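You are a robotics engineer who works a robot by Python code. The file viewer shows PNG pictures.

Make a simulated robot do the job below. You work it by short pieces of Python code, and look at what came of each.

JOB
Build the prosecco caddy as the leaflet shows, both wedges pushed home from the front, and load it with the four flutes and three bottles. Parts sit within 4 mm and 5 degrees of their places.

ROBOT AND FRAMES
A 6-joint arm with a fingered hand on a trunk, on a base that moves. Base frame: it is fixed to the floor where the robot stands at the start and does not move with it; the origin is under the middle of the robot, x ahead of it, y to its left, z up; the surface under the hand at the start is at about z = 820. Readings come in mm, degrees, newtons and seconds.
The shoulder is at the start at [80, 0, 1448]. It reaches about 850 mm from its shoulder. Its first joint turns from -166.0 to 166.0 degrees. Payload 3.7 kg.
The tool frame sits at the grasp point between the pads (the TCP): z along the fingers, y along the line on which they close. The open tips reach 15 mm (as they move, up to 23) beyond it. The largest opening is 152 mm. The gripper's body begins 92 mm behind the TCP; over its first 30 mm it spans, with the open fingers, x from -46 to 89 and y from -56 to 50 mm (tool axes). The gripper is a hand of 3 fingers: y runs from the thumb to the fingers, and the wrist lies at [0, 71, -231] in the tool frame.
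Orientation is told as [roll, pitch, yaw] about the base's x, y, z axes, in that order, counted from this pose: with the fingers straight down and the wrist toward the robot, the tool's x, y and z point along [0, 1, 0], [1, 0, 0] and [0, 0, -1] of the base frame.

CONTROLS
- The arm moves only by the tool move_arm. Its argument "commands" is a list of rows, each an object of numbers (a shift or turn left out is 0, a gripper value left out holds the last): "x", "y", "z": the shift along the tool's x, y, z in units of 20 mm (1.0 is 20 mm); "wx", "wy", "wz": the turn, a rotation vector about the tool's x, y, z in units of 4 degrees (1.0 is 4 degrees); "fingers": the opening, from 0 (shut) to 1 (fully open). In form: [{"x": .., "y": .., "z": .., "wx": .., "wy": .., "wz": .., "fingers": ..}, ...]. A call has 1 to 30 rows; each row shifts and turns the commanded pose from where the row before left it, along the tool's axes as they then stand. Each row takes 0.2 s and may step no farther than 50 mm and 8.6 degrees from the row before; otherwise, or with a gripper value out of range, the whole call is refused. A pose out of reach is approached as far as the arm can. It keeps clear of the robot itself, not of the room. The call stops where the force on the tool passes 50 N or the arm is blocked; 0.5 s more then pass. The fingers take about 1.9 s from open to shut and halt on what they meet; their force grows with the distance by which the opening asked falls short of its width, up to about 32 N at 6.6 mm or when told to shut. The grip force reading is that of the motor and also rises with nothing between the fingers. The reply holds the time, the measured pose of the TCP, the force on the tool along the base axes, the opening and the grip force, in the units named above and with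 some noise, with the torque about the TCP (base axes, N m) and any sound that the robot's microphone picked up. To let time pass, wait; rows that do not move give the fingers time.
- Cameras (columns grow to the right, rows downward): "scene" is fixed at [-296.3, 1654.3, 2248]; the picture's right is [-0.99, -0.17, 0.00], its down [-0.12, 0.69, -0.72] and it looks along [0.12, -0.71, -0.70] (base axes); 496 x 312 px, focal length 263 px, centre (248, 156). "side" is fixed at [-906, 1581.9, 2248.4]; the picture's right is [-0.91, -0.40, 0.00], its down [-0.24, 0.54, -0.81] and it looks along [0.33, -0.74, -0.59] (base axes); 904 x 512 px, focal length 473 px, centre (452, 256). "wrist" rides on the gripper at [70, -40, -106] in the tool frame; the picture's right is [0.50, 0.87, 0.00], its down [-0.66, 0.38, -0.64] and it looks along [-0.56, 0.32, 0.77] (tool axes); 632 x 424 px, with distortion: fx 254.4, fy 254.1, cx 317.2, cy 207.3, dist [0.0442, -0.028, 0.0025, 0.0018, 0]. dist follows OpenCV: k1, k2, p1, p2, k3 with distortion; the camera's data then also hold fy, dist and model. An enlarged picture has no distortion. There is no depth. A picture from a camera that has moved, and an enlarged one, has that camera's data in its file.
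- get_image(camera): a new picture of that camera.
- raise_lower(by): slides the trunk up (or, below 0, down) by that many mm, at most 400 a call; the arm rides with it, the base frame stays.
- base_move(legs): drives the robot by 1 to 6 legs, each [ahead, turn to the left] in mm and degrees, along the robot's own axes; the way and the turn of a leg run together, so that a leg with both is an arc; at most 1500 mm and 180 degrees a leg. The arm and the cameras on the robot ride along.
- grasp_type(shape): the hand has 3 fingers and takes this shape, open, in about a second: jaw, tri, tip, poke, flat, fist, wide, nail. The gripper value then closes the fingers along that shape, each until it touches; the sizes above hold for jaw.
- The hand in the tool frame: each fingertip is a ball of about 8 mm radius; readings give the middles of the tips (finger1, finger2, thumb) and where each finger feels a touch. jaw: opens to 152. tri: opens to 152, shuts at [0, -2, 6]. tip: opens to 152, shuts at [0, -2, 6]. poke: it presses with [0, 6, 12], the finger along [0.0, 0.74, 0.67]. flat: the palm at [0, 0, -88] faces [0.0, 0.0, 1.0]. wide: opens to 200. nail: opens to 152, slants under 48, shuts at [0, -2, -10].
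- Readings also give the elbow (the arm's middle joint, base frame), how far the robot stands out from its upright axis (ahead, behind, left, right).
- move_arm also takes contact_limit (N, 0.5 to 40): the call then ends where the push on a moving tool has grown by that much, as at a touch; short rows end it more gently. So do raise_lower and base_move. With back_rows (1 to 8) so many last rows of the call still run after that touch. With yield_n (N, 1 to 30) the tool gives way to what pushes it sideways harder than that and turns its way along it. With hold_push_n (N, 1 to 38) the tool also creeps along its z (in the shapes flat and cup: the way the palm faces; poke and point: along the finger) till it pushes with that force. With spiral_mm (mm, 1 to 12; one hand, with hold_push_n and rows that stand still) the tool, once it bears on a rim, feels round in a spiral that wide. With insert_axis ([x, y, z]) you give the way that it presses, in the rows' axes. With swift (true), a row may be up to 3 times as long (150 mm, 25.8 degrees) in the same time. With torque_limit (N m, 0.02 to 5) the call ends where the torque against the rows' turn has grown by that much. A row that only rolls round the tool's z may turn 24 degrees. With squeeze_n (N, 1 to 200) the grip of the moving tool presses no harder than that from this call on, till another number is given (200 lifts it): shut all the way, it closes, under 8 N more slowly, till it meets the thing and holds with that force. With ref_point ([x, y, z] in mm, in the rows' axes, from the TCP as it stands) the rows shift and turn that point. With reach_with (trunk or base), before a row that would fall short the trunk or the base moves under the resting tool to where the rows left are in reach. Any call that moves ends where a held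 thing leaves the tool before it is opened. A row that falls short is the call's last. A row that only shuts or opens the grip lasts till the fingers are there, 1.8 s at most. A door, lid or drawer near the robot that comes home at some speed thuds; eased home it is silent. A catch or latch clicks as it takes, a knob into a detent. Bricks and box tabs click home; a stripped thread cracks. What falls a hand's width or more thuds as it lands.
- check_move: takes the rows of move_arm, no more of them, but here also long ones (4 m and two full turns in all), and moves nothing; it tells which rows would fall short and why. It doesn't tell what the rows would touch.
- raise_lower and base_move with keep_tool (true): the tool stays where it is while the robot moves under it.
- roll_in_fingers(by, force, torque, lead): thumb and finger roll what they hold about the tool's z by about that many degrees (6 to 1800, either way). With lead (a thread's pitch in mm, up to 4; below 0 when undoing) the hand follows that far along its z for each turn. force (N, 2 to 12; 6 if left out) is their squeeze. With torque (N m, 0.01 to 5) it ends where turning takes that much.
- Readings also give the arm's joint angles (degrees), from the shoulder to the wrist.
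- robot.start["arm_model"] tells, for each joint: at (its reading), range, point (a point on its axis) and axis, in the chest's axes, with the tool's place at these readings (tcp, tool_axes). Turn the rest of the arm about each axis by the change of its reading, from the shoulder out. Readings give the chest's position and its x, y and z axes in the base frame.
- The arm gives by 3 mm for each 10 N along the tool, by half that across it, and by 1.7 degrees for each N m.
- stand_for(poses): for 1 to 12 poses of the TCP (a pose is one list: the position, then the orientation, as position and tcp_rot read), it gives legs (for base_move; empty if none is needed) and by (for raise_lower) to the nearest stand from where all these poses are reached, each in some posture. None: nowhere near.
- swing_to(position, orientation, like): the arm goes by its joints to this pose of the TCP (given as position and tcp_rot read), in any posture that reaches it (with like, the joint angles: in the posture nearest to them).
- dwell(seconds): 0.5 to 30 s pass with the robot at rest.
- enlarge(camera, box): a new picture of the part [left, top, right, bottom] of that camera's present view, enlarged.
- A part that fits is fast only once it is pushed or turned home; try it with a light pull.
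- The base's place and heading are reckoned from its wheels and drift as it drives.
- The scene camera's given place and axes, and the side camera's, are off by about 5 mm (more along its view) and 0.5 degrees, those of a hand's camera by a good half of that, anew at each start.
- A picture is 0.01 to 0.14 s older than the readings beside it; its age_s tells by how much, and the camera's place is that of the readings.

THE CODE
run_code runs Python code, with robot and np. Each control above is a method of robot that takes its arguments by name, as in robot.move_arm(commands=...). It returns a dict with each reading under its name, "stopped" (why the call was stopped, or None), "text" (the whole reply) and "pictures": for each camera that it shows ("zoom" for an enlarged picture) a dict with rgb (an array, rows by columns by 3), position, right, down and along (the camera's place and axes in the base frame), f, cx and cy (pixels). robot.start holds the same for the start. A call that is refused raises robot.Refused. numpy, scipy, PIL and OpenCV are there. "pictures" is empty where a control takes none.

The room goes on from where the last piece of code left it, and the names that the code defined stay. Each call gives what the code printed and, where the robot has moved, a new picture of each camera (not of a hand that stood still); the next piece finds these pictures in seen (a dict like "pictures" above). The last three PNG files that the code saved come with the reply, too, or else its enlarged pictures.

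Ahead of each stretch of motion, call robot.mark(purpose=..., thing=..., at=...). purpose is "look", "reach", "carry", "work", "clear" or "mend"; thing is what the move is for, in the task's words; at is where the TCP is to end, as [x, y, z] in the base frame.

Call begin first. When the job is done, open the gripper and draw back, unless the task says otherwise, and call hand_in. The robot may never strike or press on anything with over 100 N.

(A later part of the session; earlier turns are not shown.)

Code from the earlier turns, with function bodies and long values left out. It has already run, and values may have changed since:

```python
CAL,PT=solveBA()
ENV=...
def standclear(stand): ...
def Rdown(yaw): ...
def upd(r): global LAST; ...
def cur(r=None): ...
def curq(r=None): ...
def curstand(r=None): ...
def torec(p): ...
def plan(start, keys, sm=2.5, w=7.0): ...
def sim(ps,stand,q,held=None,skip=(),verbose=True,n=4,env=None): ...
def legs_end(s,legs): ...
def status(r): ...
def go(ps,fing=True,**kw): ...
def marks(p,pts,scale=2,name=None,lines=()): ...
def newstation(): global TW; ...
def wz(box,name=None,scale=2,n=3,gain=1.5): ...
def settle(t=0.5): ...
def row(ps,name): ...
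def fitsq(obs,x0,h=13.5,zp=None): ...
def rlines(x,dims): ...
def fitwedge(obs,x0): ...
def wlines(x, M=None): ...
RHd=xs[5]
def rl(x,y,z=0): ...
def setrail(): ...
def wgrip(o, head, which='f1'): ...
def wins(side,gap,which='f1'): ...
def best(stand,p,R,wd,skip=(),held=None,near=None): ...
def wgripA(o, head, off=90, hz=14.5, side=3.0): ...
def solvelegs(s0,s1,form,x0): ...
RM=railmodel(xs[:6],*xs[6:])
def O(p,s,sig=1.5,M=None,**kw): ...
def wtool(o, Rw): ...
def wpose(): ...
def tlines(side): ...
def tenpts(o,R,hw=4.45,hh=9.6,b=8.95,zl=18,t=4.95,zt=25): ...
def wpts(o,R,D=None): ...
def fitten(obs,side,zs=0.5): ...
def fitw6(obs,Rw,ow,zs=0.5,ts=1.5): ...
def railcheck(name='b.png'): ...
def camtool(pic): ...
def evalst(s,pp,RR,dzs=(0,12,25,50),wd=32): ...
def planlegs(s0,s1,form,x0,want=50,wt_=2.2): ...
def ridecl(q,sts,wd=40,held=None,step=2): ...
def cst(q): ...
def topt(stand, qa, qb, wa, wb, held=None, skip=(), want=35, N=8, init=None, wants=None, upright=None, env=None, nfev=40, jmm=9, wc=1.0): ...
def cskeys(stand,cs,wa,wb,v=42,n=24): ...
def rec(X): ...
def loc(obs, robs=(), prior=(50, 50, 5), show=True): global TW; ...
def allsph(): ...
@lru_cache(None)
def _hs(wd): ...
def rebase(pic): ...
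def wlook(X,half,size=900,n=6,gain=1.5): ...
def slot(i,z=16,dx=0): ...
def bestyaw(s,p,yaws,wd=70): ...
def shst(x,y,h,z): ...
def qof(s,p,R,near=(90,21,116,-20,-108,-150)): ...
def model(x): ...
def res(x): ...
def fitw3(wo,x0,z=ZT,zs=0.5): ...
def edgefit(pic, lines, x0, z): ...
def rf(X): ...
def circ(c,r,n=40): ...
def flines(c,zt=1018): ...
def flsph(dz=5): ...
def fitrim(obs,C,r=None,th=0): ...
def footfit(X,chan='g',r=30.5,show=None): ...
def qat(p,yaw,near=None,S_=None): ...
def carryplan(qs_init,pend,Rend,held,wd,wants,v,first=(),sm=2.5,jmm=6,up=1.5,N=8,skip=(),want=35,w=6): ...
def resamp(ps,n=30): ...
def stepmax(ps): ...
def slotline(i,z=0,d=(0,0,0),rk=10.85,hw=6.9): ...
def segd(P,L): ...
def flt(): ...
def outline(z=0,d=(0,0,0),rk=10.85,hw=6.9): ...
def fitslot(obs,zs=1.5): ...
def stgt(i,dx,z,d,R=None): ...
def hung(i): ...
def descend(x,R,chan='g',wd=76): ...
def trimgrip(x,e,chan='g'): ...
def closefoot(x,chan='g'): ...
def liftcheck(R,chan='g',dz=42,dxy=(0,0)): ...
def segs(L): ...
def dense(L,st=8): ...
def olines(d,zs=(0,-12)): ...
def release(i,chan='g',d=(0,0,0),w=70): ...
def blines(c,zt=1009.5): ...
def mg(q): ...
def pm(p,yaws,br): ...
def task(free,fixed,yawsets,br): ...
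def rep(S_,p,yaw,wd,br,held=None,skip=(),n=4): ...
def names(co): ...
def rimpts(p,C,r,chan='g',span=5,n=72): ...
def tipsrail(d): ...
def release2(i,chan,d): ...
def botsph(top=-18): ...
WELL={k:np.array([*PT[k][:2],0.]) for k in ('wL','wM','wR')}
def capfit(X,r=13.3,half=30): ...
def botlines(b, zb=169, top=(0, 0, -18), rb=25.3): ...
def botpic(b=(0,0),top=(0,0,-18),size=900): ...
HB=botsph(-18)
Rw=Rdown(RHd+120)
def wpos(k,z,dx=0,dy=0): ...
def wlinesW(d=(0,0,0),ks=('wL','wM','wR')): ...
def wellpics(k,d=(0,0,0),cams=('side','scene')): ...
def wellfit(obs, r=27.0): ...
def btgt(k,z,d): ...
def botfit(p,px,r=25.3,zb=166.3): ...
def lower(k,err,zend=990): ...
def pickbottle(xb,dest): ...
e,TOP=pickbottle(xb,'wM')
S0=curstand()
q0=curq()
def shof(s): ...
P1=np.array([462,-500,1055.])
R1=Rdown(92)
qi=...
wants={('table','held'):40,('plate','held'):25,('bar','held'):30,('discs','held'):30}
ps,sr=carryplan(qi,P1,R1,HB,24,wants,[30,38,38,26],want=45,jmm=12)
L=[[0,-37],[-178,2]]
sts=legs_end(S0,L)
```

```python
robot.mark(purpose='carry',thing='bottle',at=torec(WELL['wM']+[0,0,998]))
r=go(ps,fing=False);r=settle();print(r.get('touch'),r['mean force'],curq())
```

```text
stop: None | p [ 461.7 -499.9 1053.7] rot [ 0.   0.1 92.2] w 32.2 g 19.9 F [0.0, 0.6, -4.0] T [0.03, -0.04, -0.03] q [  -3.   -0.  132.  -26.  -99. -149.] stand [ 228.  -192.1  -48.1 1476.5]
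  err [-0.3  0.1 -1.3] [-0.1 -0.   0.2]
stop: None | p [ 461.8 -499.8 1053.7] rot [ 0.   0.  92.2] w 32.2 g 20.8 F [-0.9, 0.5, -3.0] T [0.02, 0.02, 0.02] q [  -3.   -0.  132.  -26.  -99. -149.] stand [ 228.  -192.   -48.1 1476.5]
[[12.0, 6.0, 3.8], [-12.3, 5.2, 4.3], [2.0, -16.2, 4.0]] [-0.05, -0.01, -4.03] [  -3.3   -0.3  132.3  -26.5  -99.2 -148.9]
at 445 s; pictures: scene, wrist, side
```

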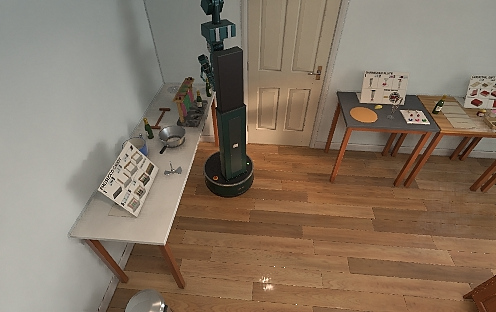

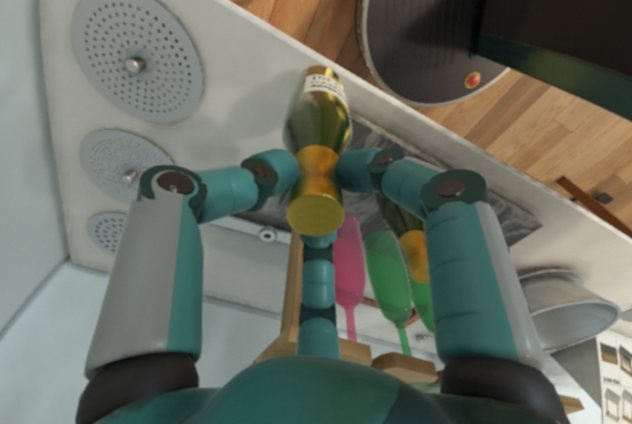

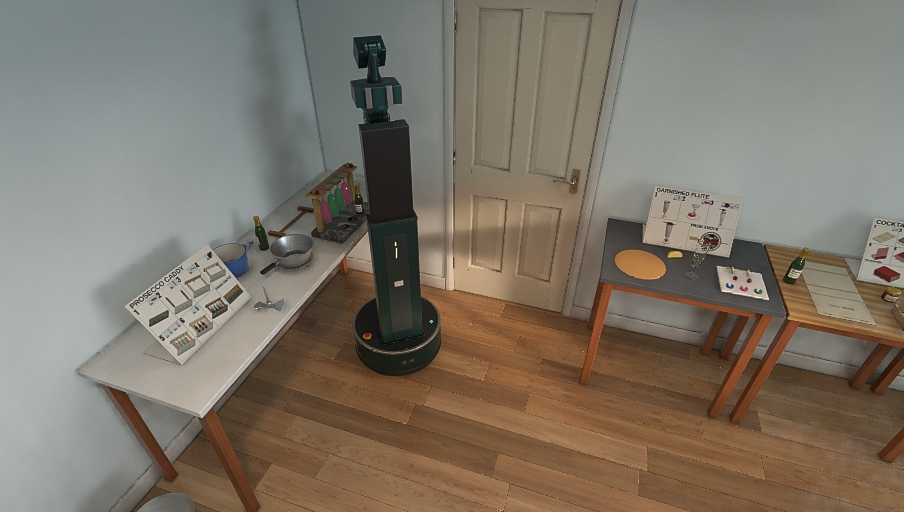

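```python
r=upd(robot.base_move(legs=[[0,-37.5],[-178,0]],keep_tool=True));status(r);print(r['text'][:400]);r=settle();print(r.get('touch'),r['mean force']);print(newstation())
pw=rebase(wz([0,0,632,424],None,1,4))
print(pw['rgb'].shape)
row([marks(pw,{**PT,**RM},3,None,wlinesW()) if pw['rgb'].shape[0]<500 else marks(pw,{**PT,**RM},1,None,wlinesW())],'a.png')
```

```text
stop: None | p [ 456.4 -510.4 1052.3] rot [-0.2  0.2 91.1] w 31.9 g 20.1 F [-0.4, 0.0, -4.0] T [0.01, 0.01, 0.0] q [ -31.   24.   98.  -21.  -86. -152.] stand [ 216.5  -21.5  -86.4 1474.9]
time_s: 455.4
position: [460.7, -502.5, 1052.3]
tcp_rot: [-0.2, 0.2, 87.8]
wrist_force: [-0.4, 0.0, -4.0]
ft_torque: [0.01, 0.01, 0.0]
width: 31.9
grip_force: 20.1
shape: jaw
fingertips: [[16.1, 9.6, 4.3], [-16.1, 9.1, 3.1], [0.1, -20.0, 3.3]]
touch: [[12.1, 6.8, 3.6], [-12.3, 6.8, 4.5], [0.9, -15.1, 3.6]]
joint angles: [-31.1, 23.5, 0.0, 97.8, -20.8, -86.3, -151.5]
elbow: [334.8, -224.7, 1178.6]

stop: None | p [ 456.4 -510.1 1052.3] rot [-0.2  0.2 91.1] w 31.9 g 19.5 F [0.5, -0.3, -4.3] T [0.0, -0.02, -0.01] q [ -31.   24.   98.  -21.  -86. -152.] stand [ 216.5  -21.1  -86.4 1474.9]
[[11.2, 7.7, 3.9], [-12.0, 5.9, 3.4], [0.8, -14.9, 3.9]] [-0.09, 0.0, -4.08]
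15
(421, 632, 3)
at 456 s; pictures: scene, wrist, side, a.png
```

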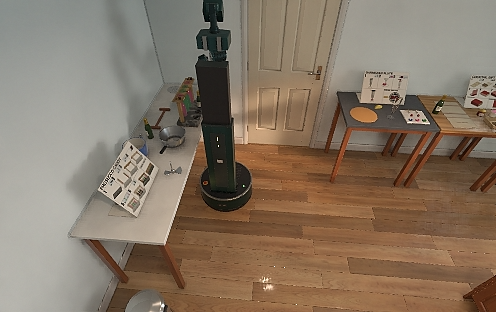

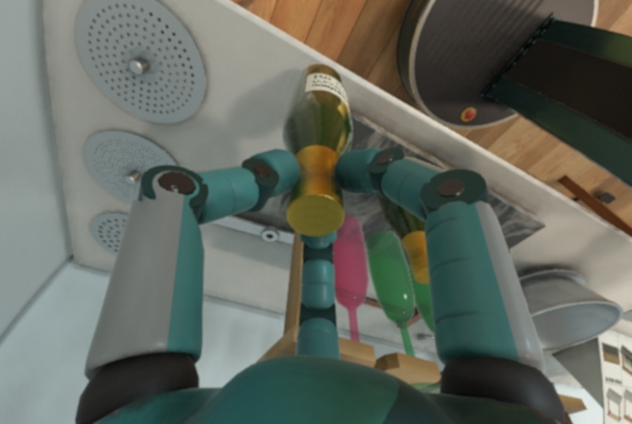

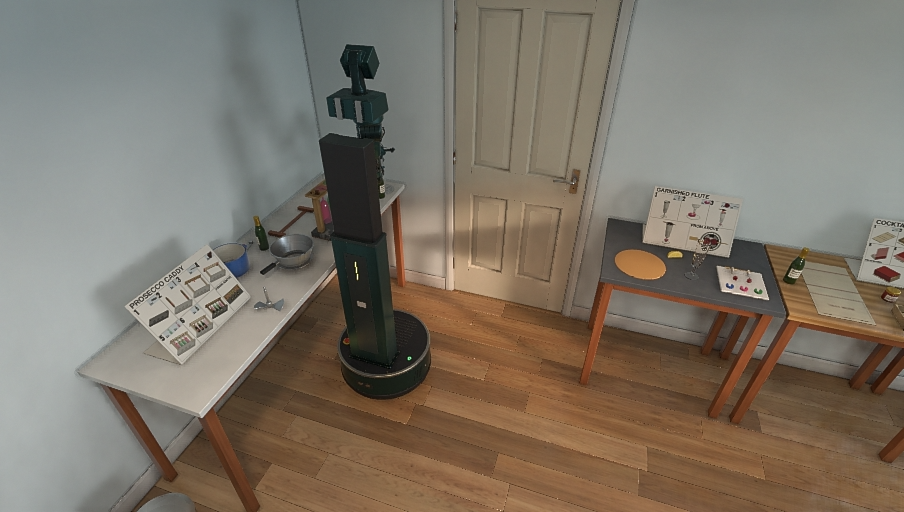

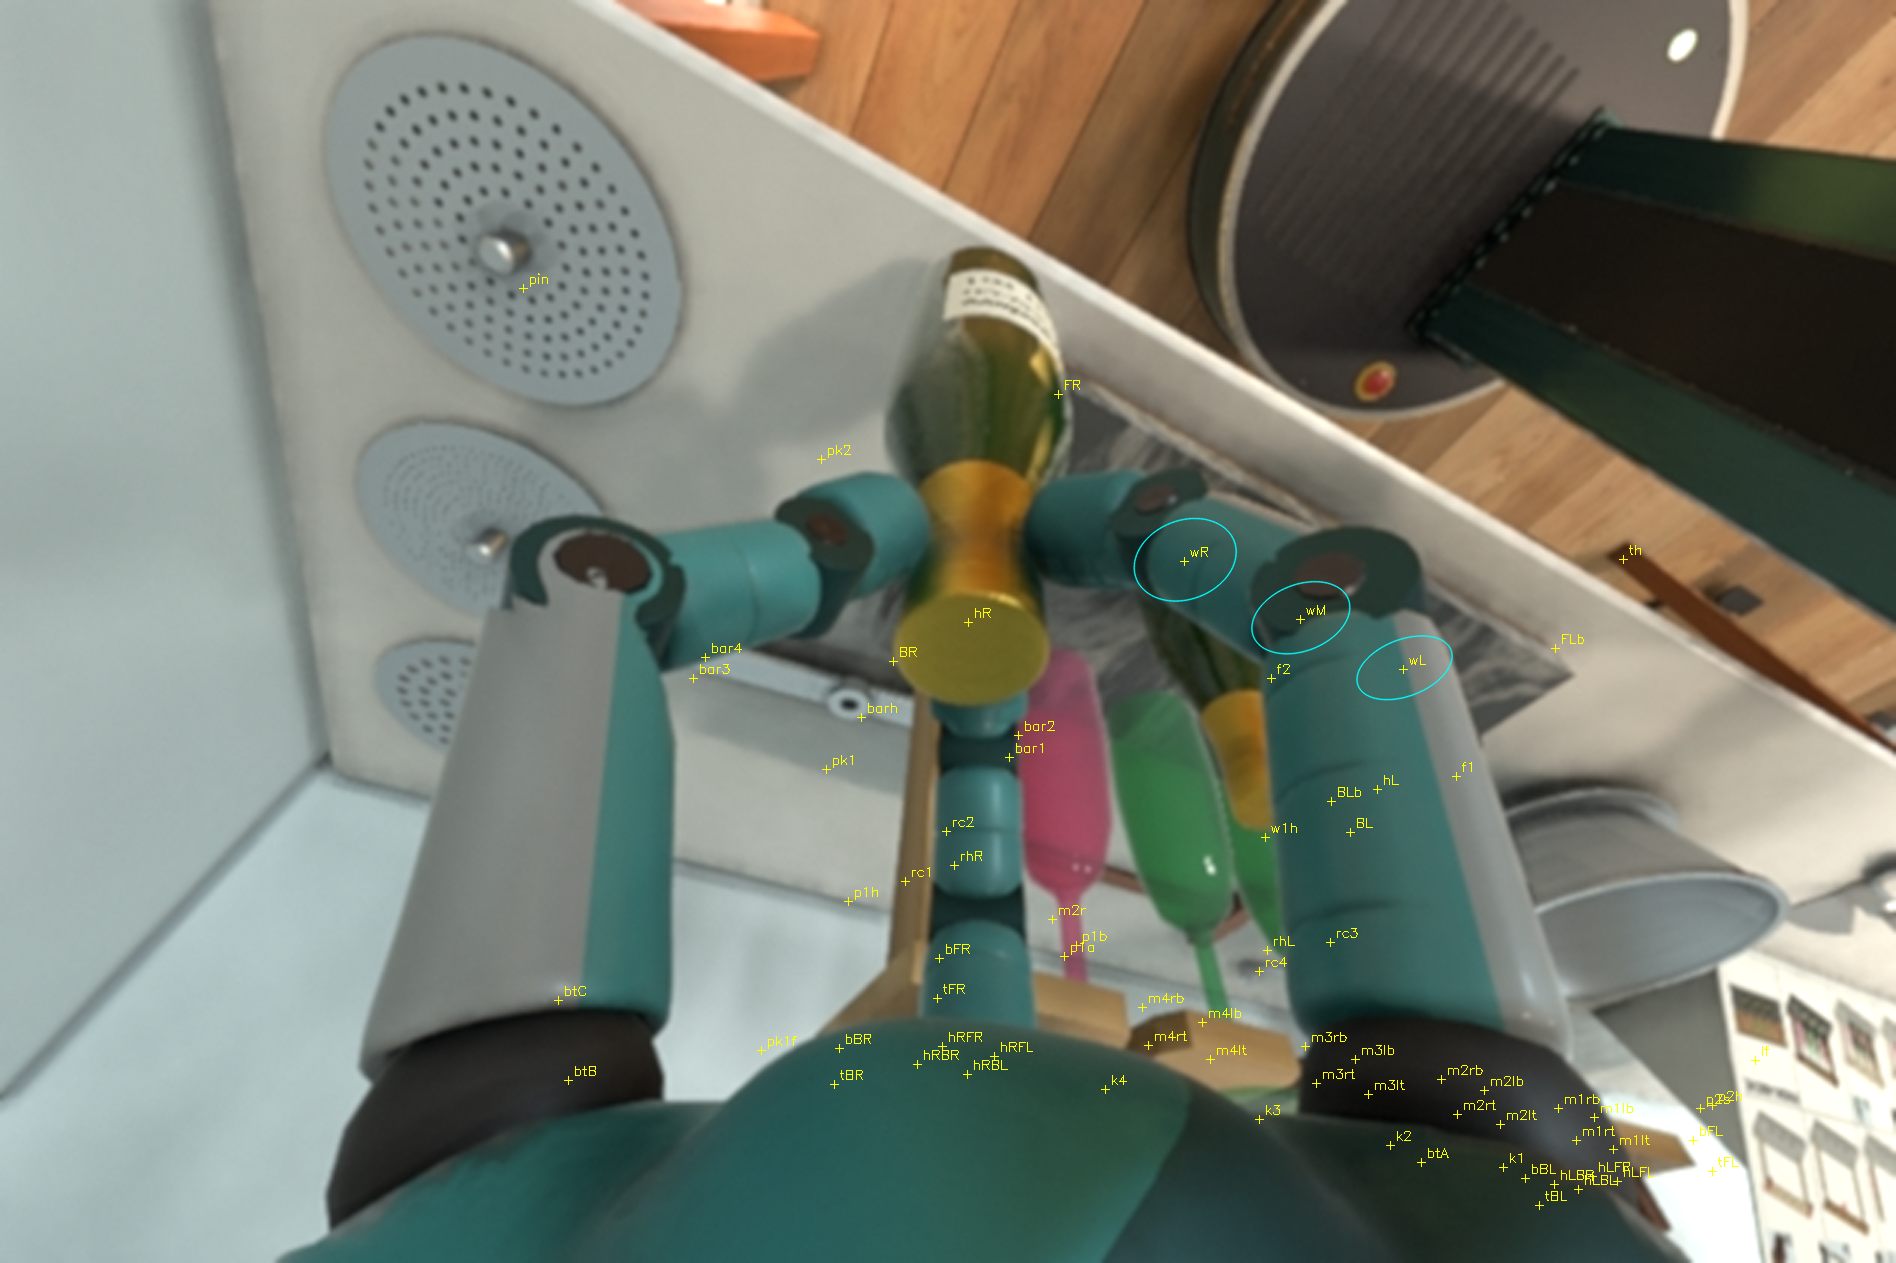

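```python
print({k:np.round(v,1) for k,v in PT.items() if k in ('pin','barh','FLb','FR','BL','BR','th','btA')})
loc(O(pw,3,1.0,PT,barh=(849,704),pin=(500,250))+O(pw,3,1.5,RM,m4lb=(1190,1013),m3rb=(1300,1062),tFL=(1697,1165),m4rt=(1130,1052)),prior=(15,15,2))
row([marks(pw,{k:v for k,v in {**PT,**RM}.items() if k in ('pin','barh','FLb','FR','th','m4lb','m4rb','m4rt','m4lt','m3rb','m3rt','tFL','bFL','bFR','bBR')},3,None,wlinesW()+blines(WELL['wR'][:2],1015.7) if False else wlinesW())],'a.png')
```

```text
{'BL': array([637.6, -61.1, 852.6]), 'BR': array([ 660.4, -449. ,  852.6]), 'FLb': array([449.7, -72.2, 821.9]), 'FR': array([ 472.4, -459.3,  852.7]), 'barh': array([ 725. , -441.8,  845.3]), 'btA': array([ 798.8,  125.5, 1011. ]), 'pin': array([ 558.3, -680.5,  838.8]), 'th': array([ 388.1, -233. ,  917. ])}
res [-0.8  0.3  0.7  0.2 -0.3 -0.4 -1.6 -5.3  0.3  0.9  0.8 -3.9] 
shift [-2.5   3.15  1.17] stand [ 214.   -18.   -85.3 1474.9] tcp [ 463.8 -501.9 1052.3]
at 456 s; pictures: a.png
```

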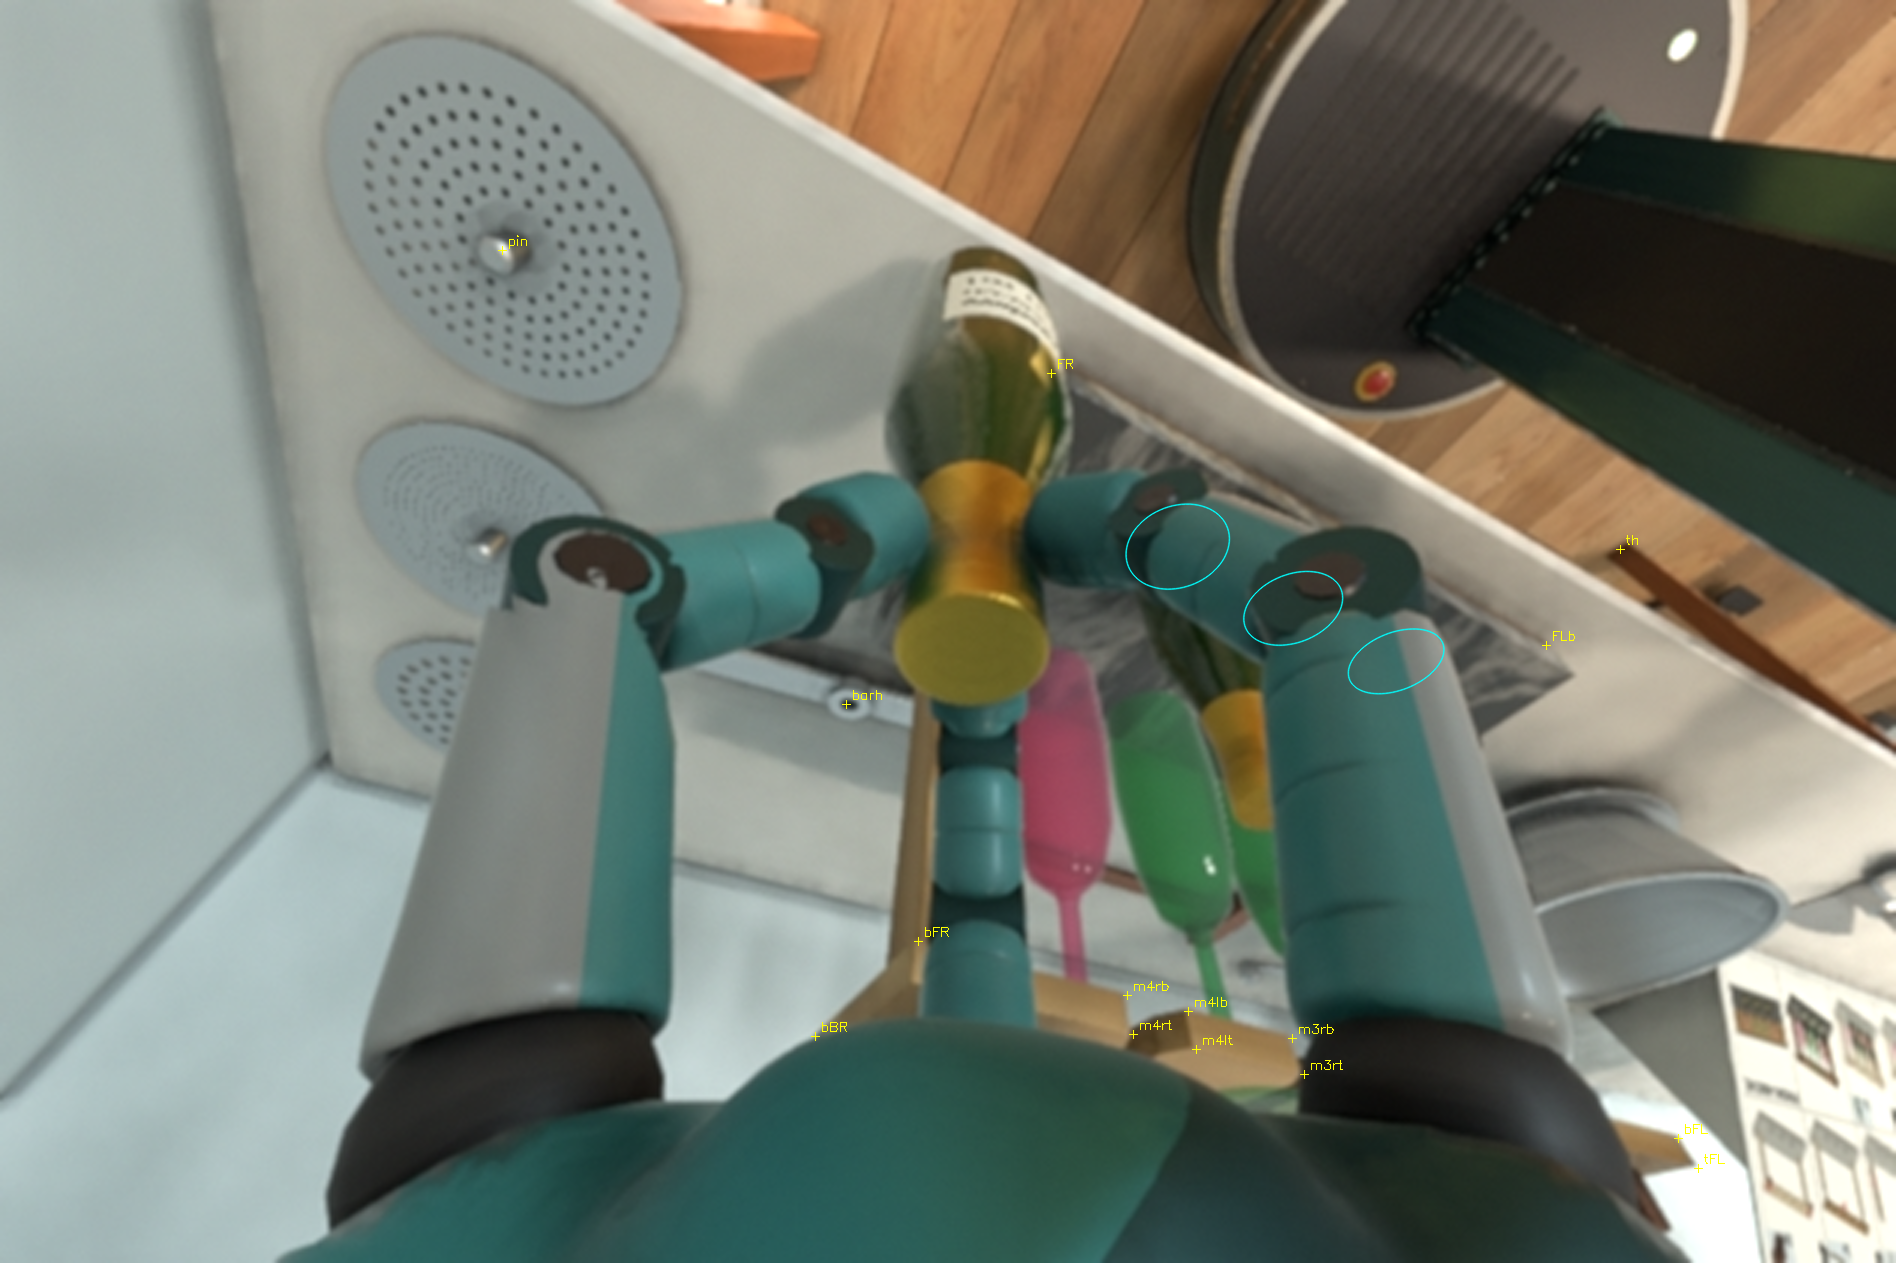

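```python
S=curstand();q0=curq();print(np.round(shof(S)),np.linalg.norm(shof(S)-[800,125]))
pe=wpos('wM',1038,-14,-4)
qi=[best(S,np.array(p,float),Rdown(y),24,(),HB,q0)[0] for p,y in (([432,-420,1050],98),([425,-340,1046],106),([450,-285,1041],117),(pe,RHd+120))]
print(np.round(qi))
wants={('table','held'):30,('plate','held'):15,('inR','held'):26,('inR','fing'):25,('rail','fing'):22,('rail','hand'):25,('hung3','fing'):25,('hung2','fing'):25}
ps,sr=carryplan(qi,pe,Rw,HB,24,wants,[26,30,26,16],want=35,jmm=8)
print(np.round([p[0] for p in ps]));print(stepmax(ps))
print('tilt',np.round(max(np.degrees(np.arccos(-p[1][2,2])) for p in ps),1))
for z in (1030,996):
    for wd in (24,37): rep(S,wpos('wM',z),RHd+120,wd,-1,HB,('plate','table'),8)
```

```text
[221. -98.] 620.7516905103319
[[ -34.   10.  118.  -19.  -92. -156.]
 [ -42.   -0.  131.  -19.  -94. -157.]
 [ -53.   -4.  134.  -19.  -94. -157.]
 [ -60.   -0.  129.  -20.  -93. -156.]]
  topt cost 49
  rows 14 max step 6 jm 15 min|q5| 86 q0 [ -31.   24.   98.  -21.  -86. -152.] q1 [ -60.   -0.  129.  -20.  -93. -156.]
   [('plate/held', 16, 14), ('rail/fing', 24, 14), ('inR/held', 25, 8), ('inR/fing', 34, 11), ('hung2/fing', 35, 14), ('hung3/fing', 37, 14), ('table/held', 46, 14), ('hung4/fing', 51, 14), ('rail/hand', 54, 14), ('hung1/fing', 54, 14)]
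[[ 464. -502. 1052.]
 [ 463. -497. 1052.]
 [ 460. -483. 1050.]
 [ 454. -459. 1048.]
 [ 447. -433. 1046.]
 [ 441. -407. 1044.]
 [ 436. -381. 1043.]
 [ 433. -355. 1042.]
 [ 435. -332. 1041.]
 [ 443. -310. 1040.]
 [ 455. -293. 1039.]
 [ 469. -281. 1038.]
 [ 483. -273. 1038.]
 [ 491. -269. 1038.]
 [ 494. -268. 1038.]]
(np.float64(27.001991096913823), np.float64(4.102947944314897))
tilt 0.3
   [ 507. -263. 1030.] 123 [ -62.    0.  126.  -21.  -91. -154.] jm 18 [(('rail', 'fing'), 10), (('hung3', 'fing'), 23), (('hung2', 'fing'), 23), (('inR', 'held'), 32), (('inR', 'fing'), 39), (('rail', 'hand'), 40), (('hung1', 'fing'), 42), (('hung4', 'fing'), 43)]
   [ 507. -263. 1030.] 123 [ -62.    0.  126.  -21.  -91. -154.] jm 18 [(('rail', 'fing'), 9), (('hung3', 'fing'), 22), (('hung2', 'fing'), 23), (('inR', 'held'), 32), (('inR', 'fing'), 37), (('hung1', 'fing'), 40), (('rail', 'hand'), 40), (('hung4', 'fing'), 41)]
   [ 507. -263.  996.] 123 [ -62.   -2.  121.  -21.  -84. -151.] jm 21 [(('rail', 'hand'), 15), (('rail', 'fing'), 16), (('inR', 'fing'), 25), (('hung2', 'hand'), 28), (('hung3', 'fing'), 28), (('hung2', 'fing'), 28), (('hung3', 'hand'), 28), (('inR', 'held'), 32)]
   [ 507. -263.  996.] 123 [ -62.   -2.  121.  -21.  -84. -151.] jm 21 [(('rail', 'hand'), 15), (('rail', 'fing'), 16), (('inR', 'fing'), 25), (('hung3', 'fing'), 27), (('hung2', 'hand'), 28), (('hung2', 'fing'), 28), (('hung3', 'hand'), 28), (('inR', 'held'), 32)]
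at 456 s; pictures: none, as the robot has not moved
```

```python
robot.mark(purpose='carry',thing='bottle',at=torec(WELL['wM']+[0,0,998]))
r=go(ps,fing=False);r=settle();print(r.get('touch'),r['mean force'])
BOT=np.array([-0.5,-1.5])
pw,pf=wellpics('wM')
```

```text
stop: None | p [ 494.5 -267.5 1038.5] rot [  0.    0.1 123.1] w 32.0 g 20.5 F [-0.3, 0.2, -4.0] T [0.03, 0.01, 0.0] q [ -60.   -0.  128.  -20.  -92. -156.] stand [ 214.2  -17.9  -85.3 1474.9]
  err [0.8 0.2 0.6] [-0.1 -0.1 -0.2]
stop: None | p [ 494.4 -267.6 1038.5] rot [  0.   -0.1 123.1] w 31.8 g 19.8 F [-0.1, 1.0, -3.7] T [0.01, 0.01, 0.02] q [ -60.   -0.  128.  -20.  -92. -156.] stand [ 213.9  -17.3  -85.3 1477.8]
[[11.4, 6.6, 4.4], [-12.8, 5.8, 4.7], [1.9, -14.0, 5.0]] [-0.07, 0.14, -3.84]
at 460 s; pictures: scene, wrist, side, a.png
```

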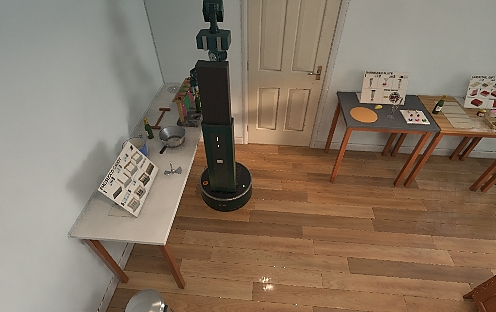

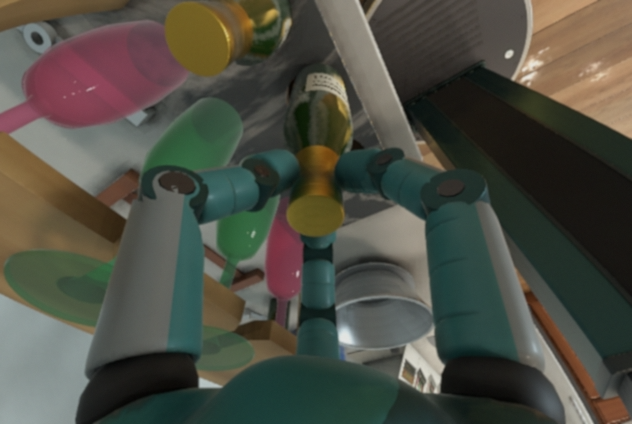

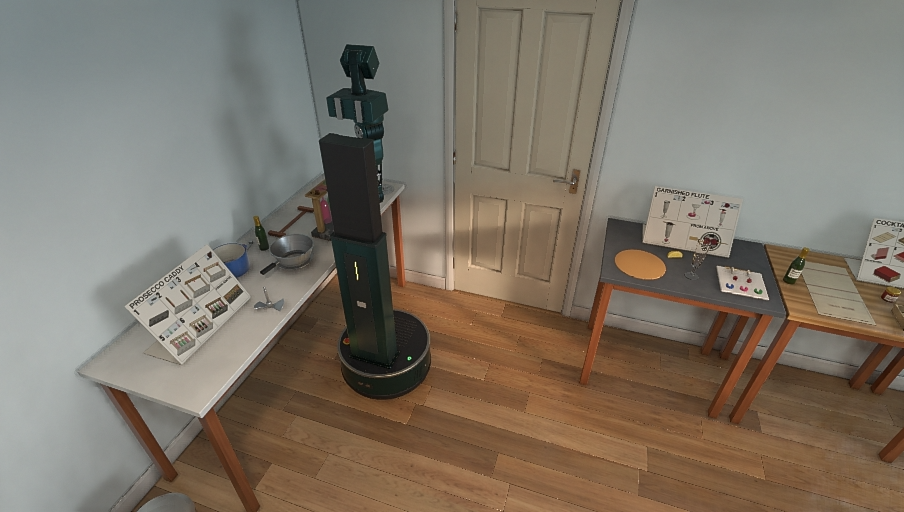

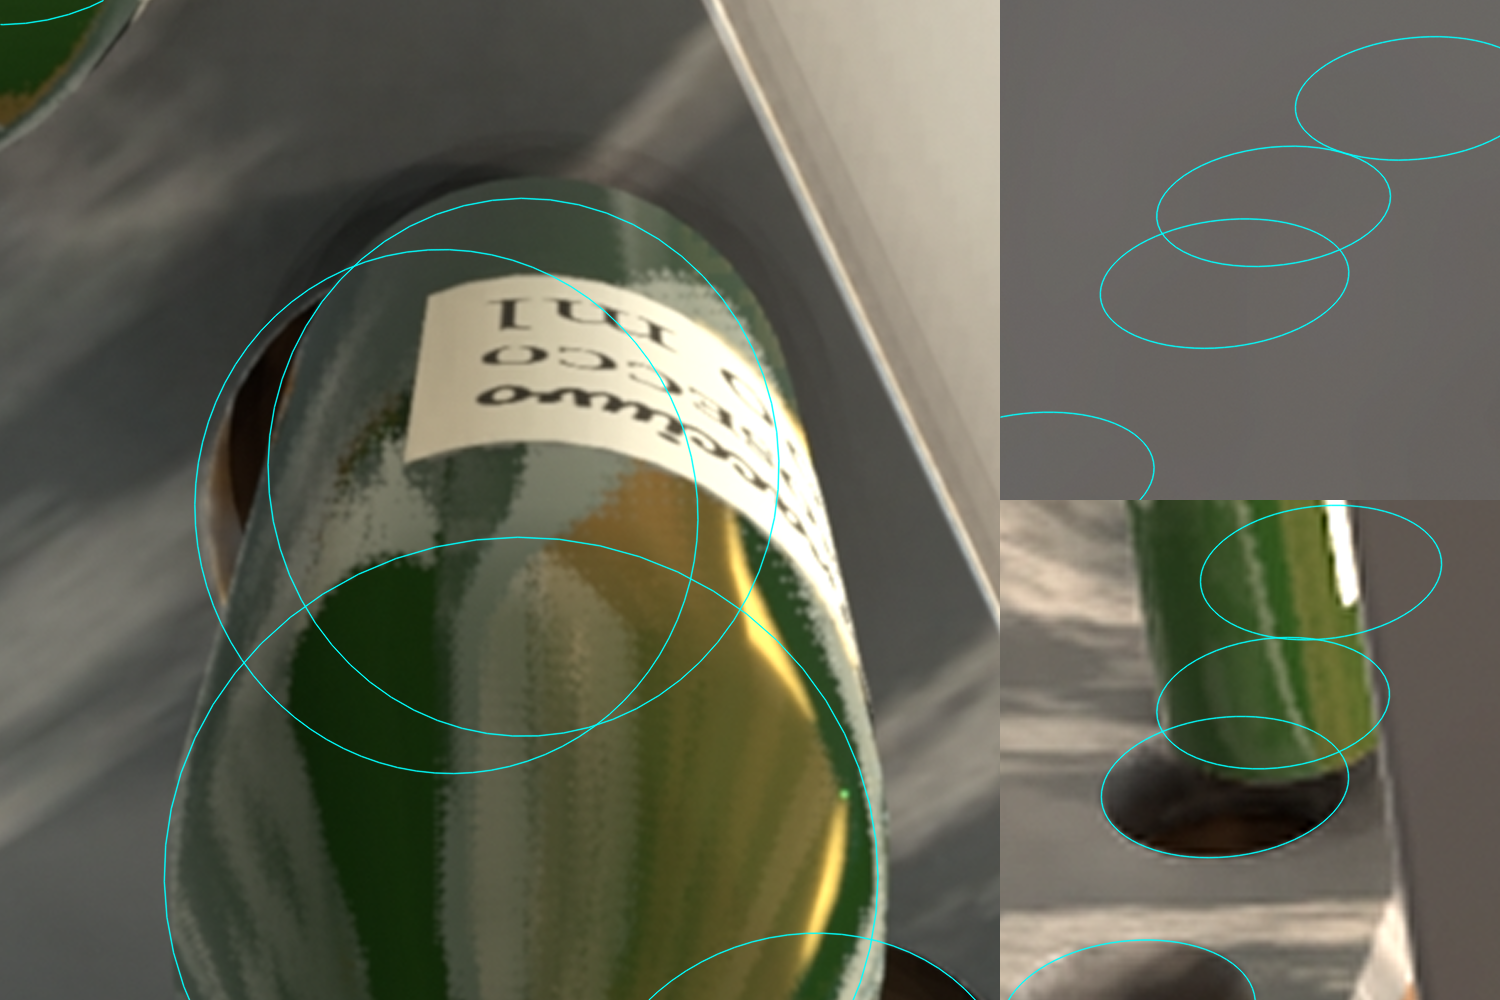

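```python
from PIL import Image
def boost(im,g=0.55,lo=10,hi=170): return (np.clip((im.astype(float)-lo)/(hi-lo),0,1)**g*255).astype(np.uint8)
im=boost(pw['rgb']).copy()
import cv2
for x in range(0,1000,100):
    cv2.line(im,(x,0),(x,12),(255,0,0),1);cv2.putText(im,str(x),(x+2,24),0,0.45,(255,0,0),1);cv2.line(im,(0,x),(12,x),(255,0,0),1);cv2.putText(im,str(x),(14,x+5),0,0.45,(255,0,0),1)
p2=wlook(WELL['wL']+[0,0,852.5],45,1000,6)
row([im,marks({**p2,'rgb':boost(p2['rgb'])},{},1,None,wlinesW())],'a.png')
```

```text
at 460 s; pictures: a.png
```

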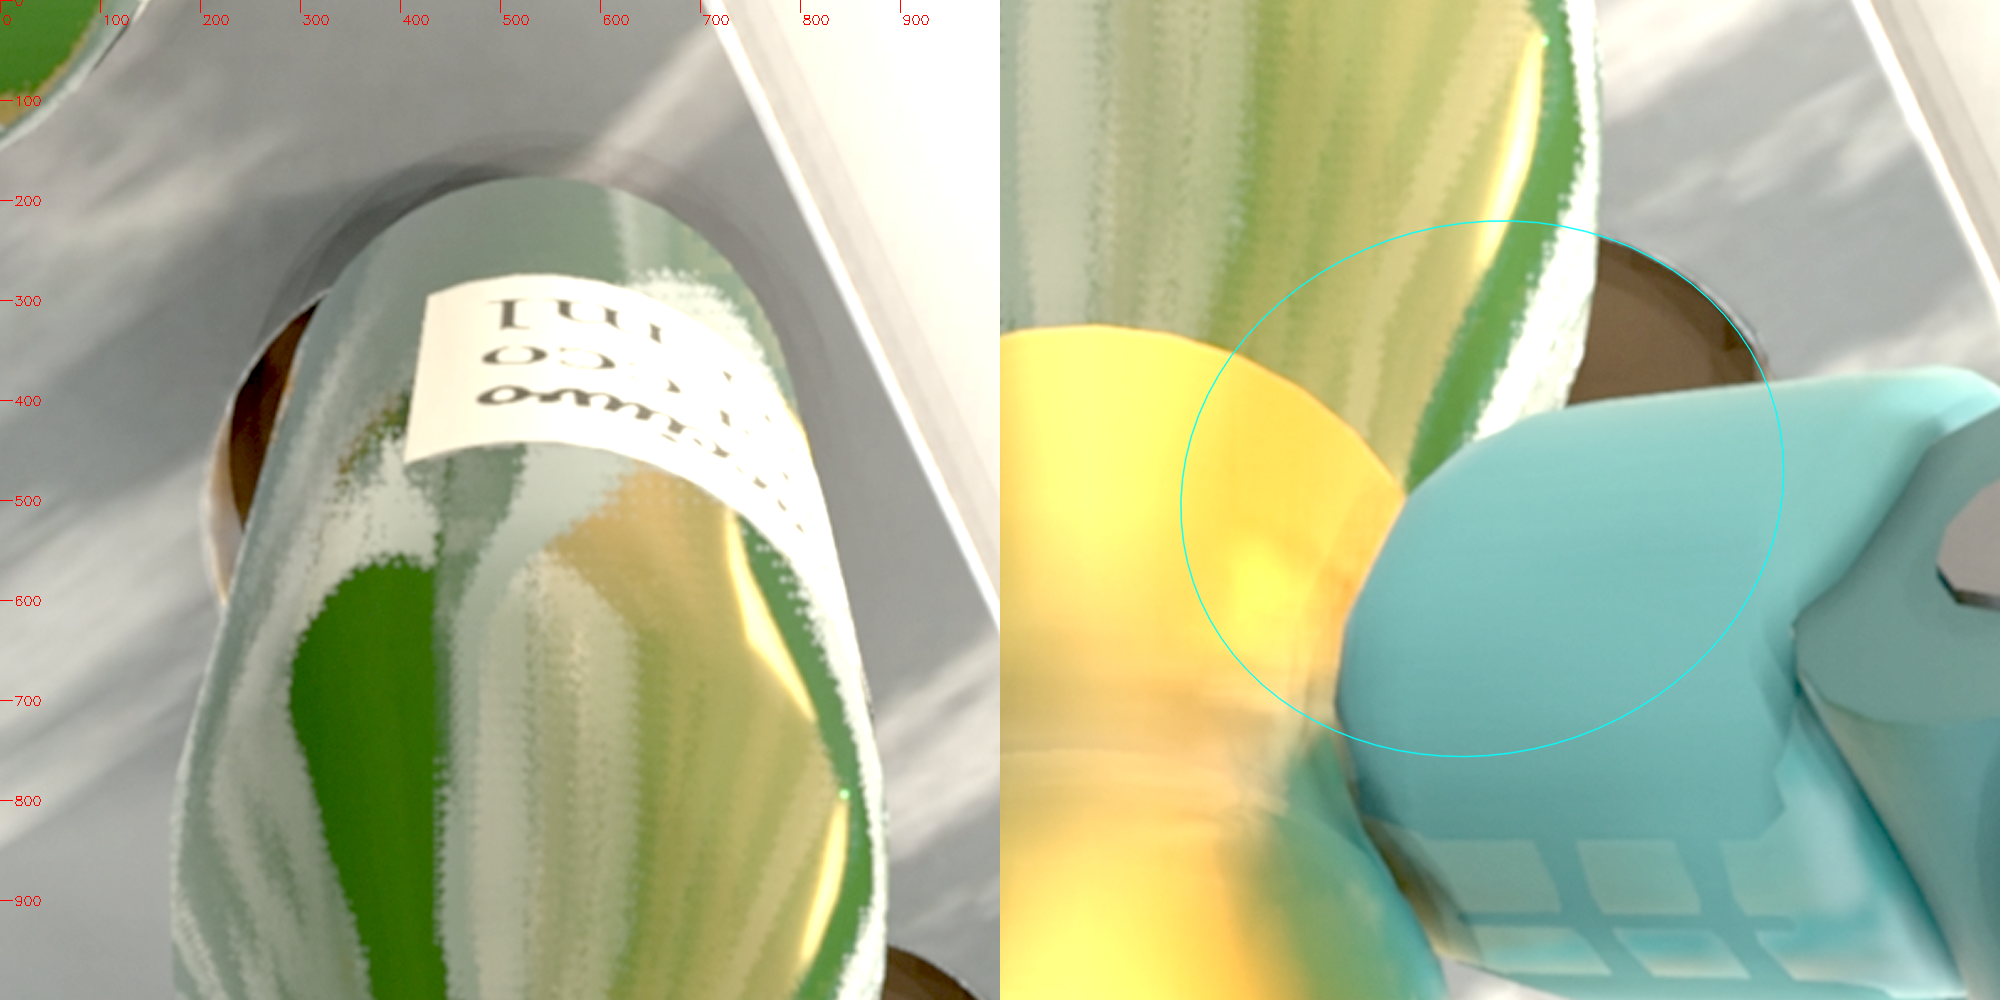

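```python
obsM=(pw,'wM',[(326,288),(290,313),(258,352),(230,398),(211,448),(204,500),(209,555),(222,600)])
obsL=(p2,'wL',[(600,236),(650,254),(700,282),(740,318),(768,365)])
dw=wellfit([obsM]);dw2=wellfit([obsM,obsL])
b=botfit(pw,[(345,268),(385,232),(435,200),(490,182),(545,178),(610,187),(670,210),(720,248),(760,300)])
xb,imb=capfit(WELL['wR']+[0,0,1015.7],half=24);print(xb-WELL['wR'])
pc,Rc=cur();xc,imc=capfit(pc+Rc@[0,0,-18.0],half=24)
row([marks({**pw,'rgb':boost(pw['rgb'])},{},1,None,wlinesW(dw2)+botlines(b,169,TOP)[1:])],'a.png')
```

```text
well offset [-0.88  0.67] [-0.   0.1 -0.1 -0.1  0.1  0.1  0.  -0.1]
well offset [-0.86  0.7 ] [-0.   0.1 -0.1 -0.1  0.1  0.1 -0.  -0.1 -0.1 -0.1  0.1  0.2 -0.1]
bottom in tool [  2.02  -0.89 166.3 ] [ 0.3  0.   0.  -0.1 -0.2 -0.2  0.1  0.2  0.1]
cap [ 512.  -346.7 1015.7] n 56 e 0.08 in tool [ 28.5 -76.   22.7]
[   0.23    0.69 1015.7 ]
cap [ 496.2 -267.8 1056.5] n 43 e 0.13 in tool [ -1.4  -1.2 -18. ]
at 460 s; pictures: a.png
```

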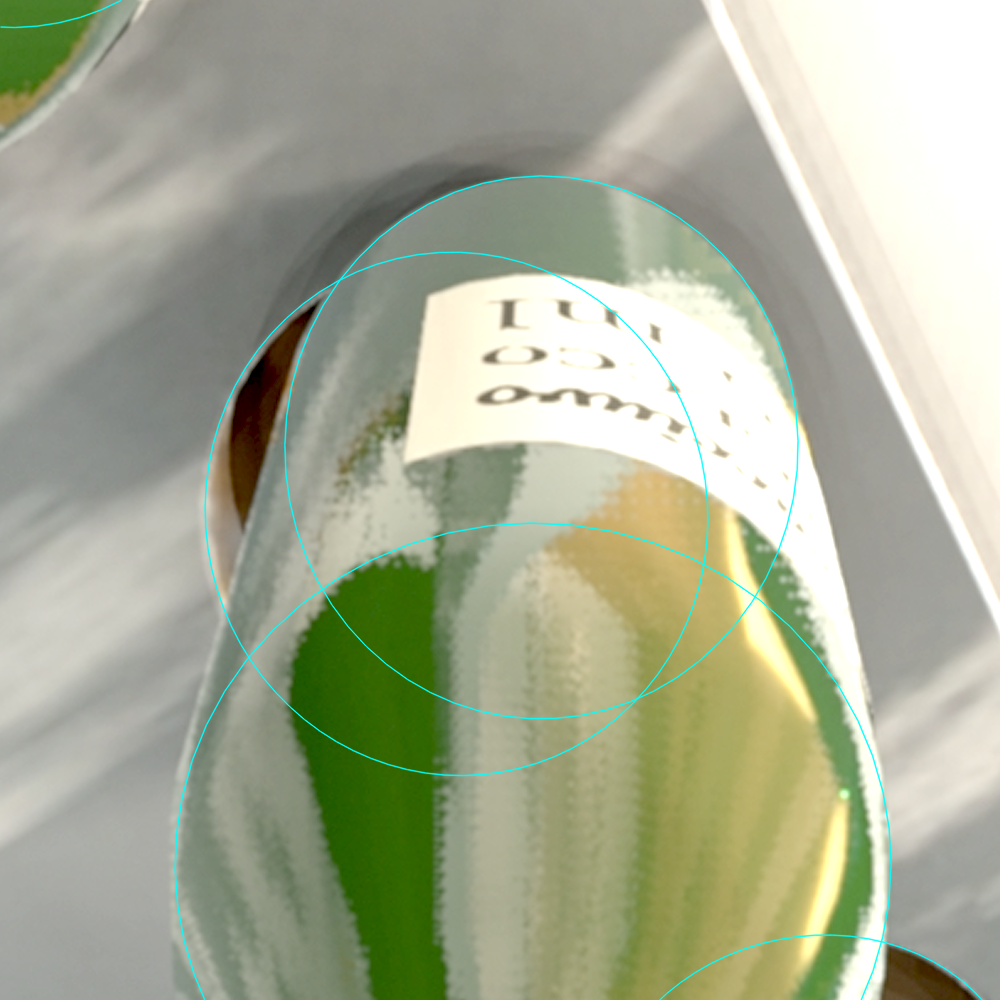

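```python
BOT=b.copy();dw=dw2
p0,R0_=cur();t=btgt('wM',1029.5,dw);print(np.round(t-p0,1))
ps=plan((p0,R0_,24),[(t,Rw,24,6)],sm=1.2);_=sim(ps,curstand(),curq(),held=HB,n=5)
r=go(ps,fing=False,contact_limit=4.0);r=settle();print(r['mean force'])
pw,pf=wellpics('wM',dw,cams=('scene','scene'))
p2=wlook(WELL['wL']+[0,0,852.5],45,1000,6)
row([marks({**pw,'rgb':boost(pw['rgb'])},{},1,None,wlinesW(dw)+botlines(BOT,169,TOP)[1:]),marks({**p2,'rgb':boost(p2['rgb'])},{},1,None,wlinesW(dw))],'b.png')
p0,R0_=cur();print('err',np.round(p0+R0_@[*BOT,169]-WELL['wM']-dw,2))
```

```text
[13.4  7.2 -9. ]
  rows 5 max step 1 jm 16 min|q5| 91 q0 [ -60.   -0.  128.  -20.  -92. -156.] q1 [ -62.    0.  125.  -21.  -91. -153.]
   [('plate/held', 8, 5), ('rail/fing', 9, 5), ('hung3/fing', 22, 5), ('hung2/fing', 24, 5), ('inR/held', 29, 0)]
stop: None | p [ 508.4 -259.9 1028.3] rot [  0.1   0.2 123.5] w 32.1 g 20.1 F [0.6, -0.2, -4.4] T [-0.04, -0.02, -0.02] q [ -63.    0.  126.  -21.  -91. -153.] stand [ 213.8  -17.2  -85.3 1477.8]
  err [ 0.6  0.5 -1.2] [-0.2 -0.   0.2]
stop: None | p [ 508.5 -260.  1028.8] rot [  0.1   0.2 123.5] w 32.1 g 20.2 F [0.6, -0.5, -3.6] T [0.0, 0.0, 0.01] q [ -63.    0.  126.  -21.  -91. -153.] stand [ 213.8  -17.2  -85.3 1477.8]
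[0.18, -0.05, -3.99]
err [  0.8   -0.27 859.81]
at 462 s; pictures: scene, wrist, side, a.png, b.png
```

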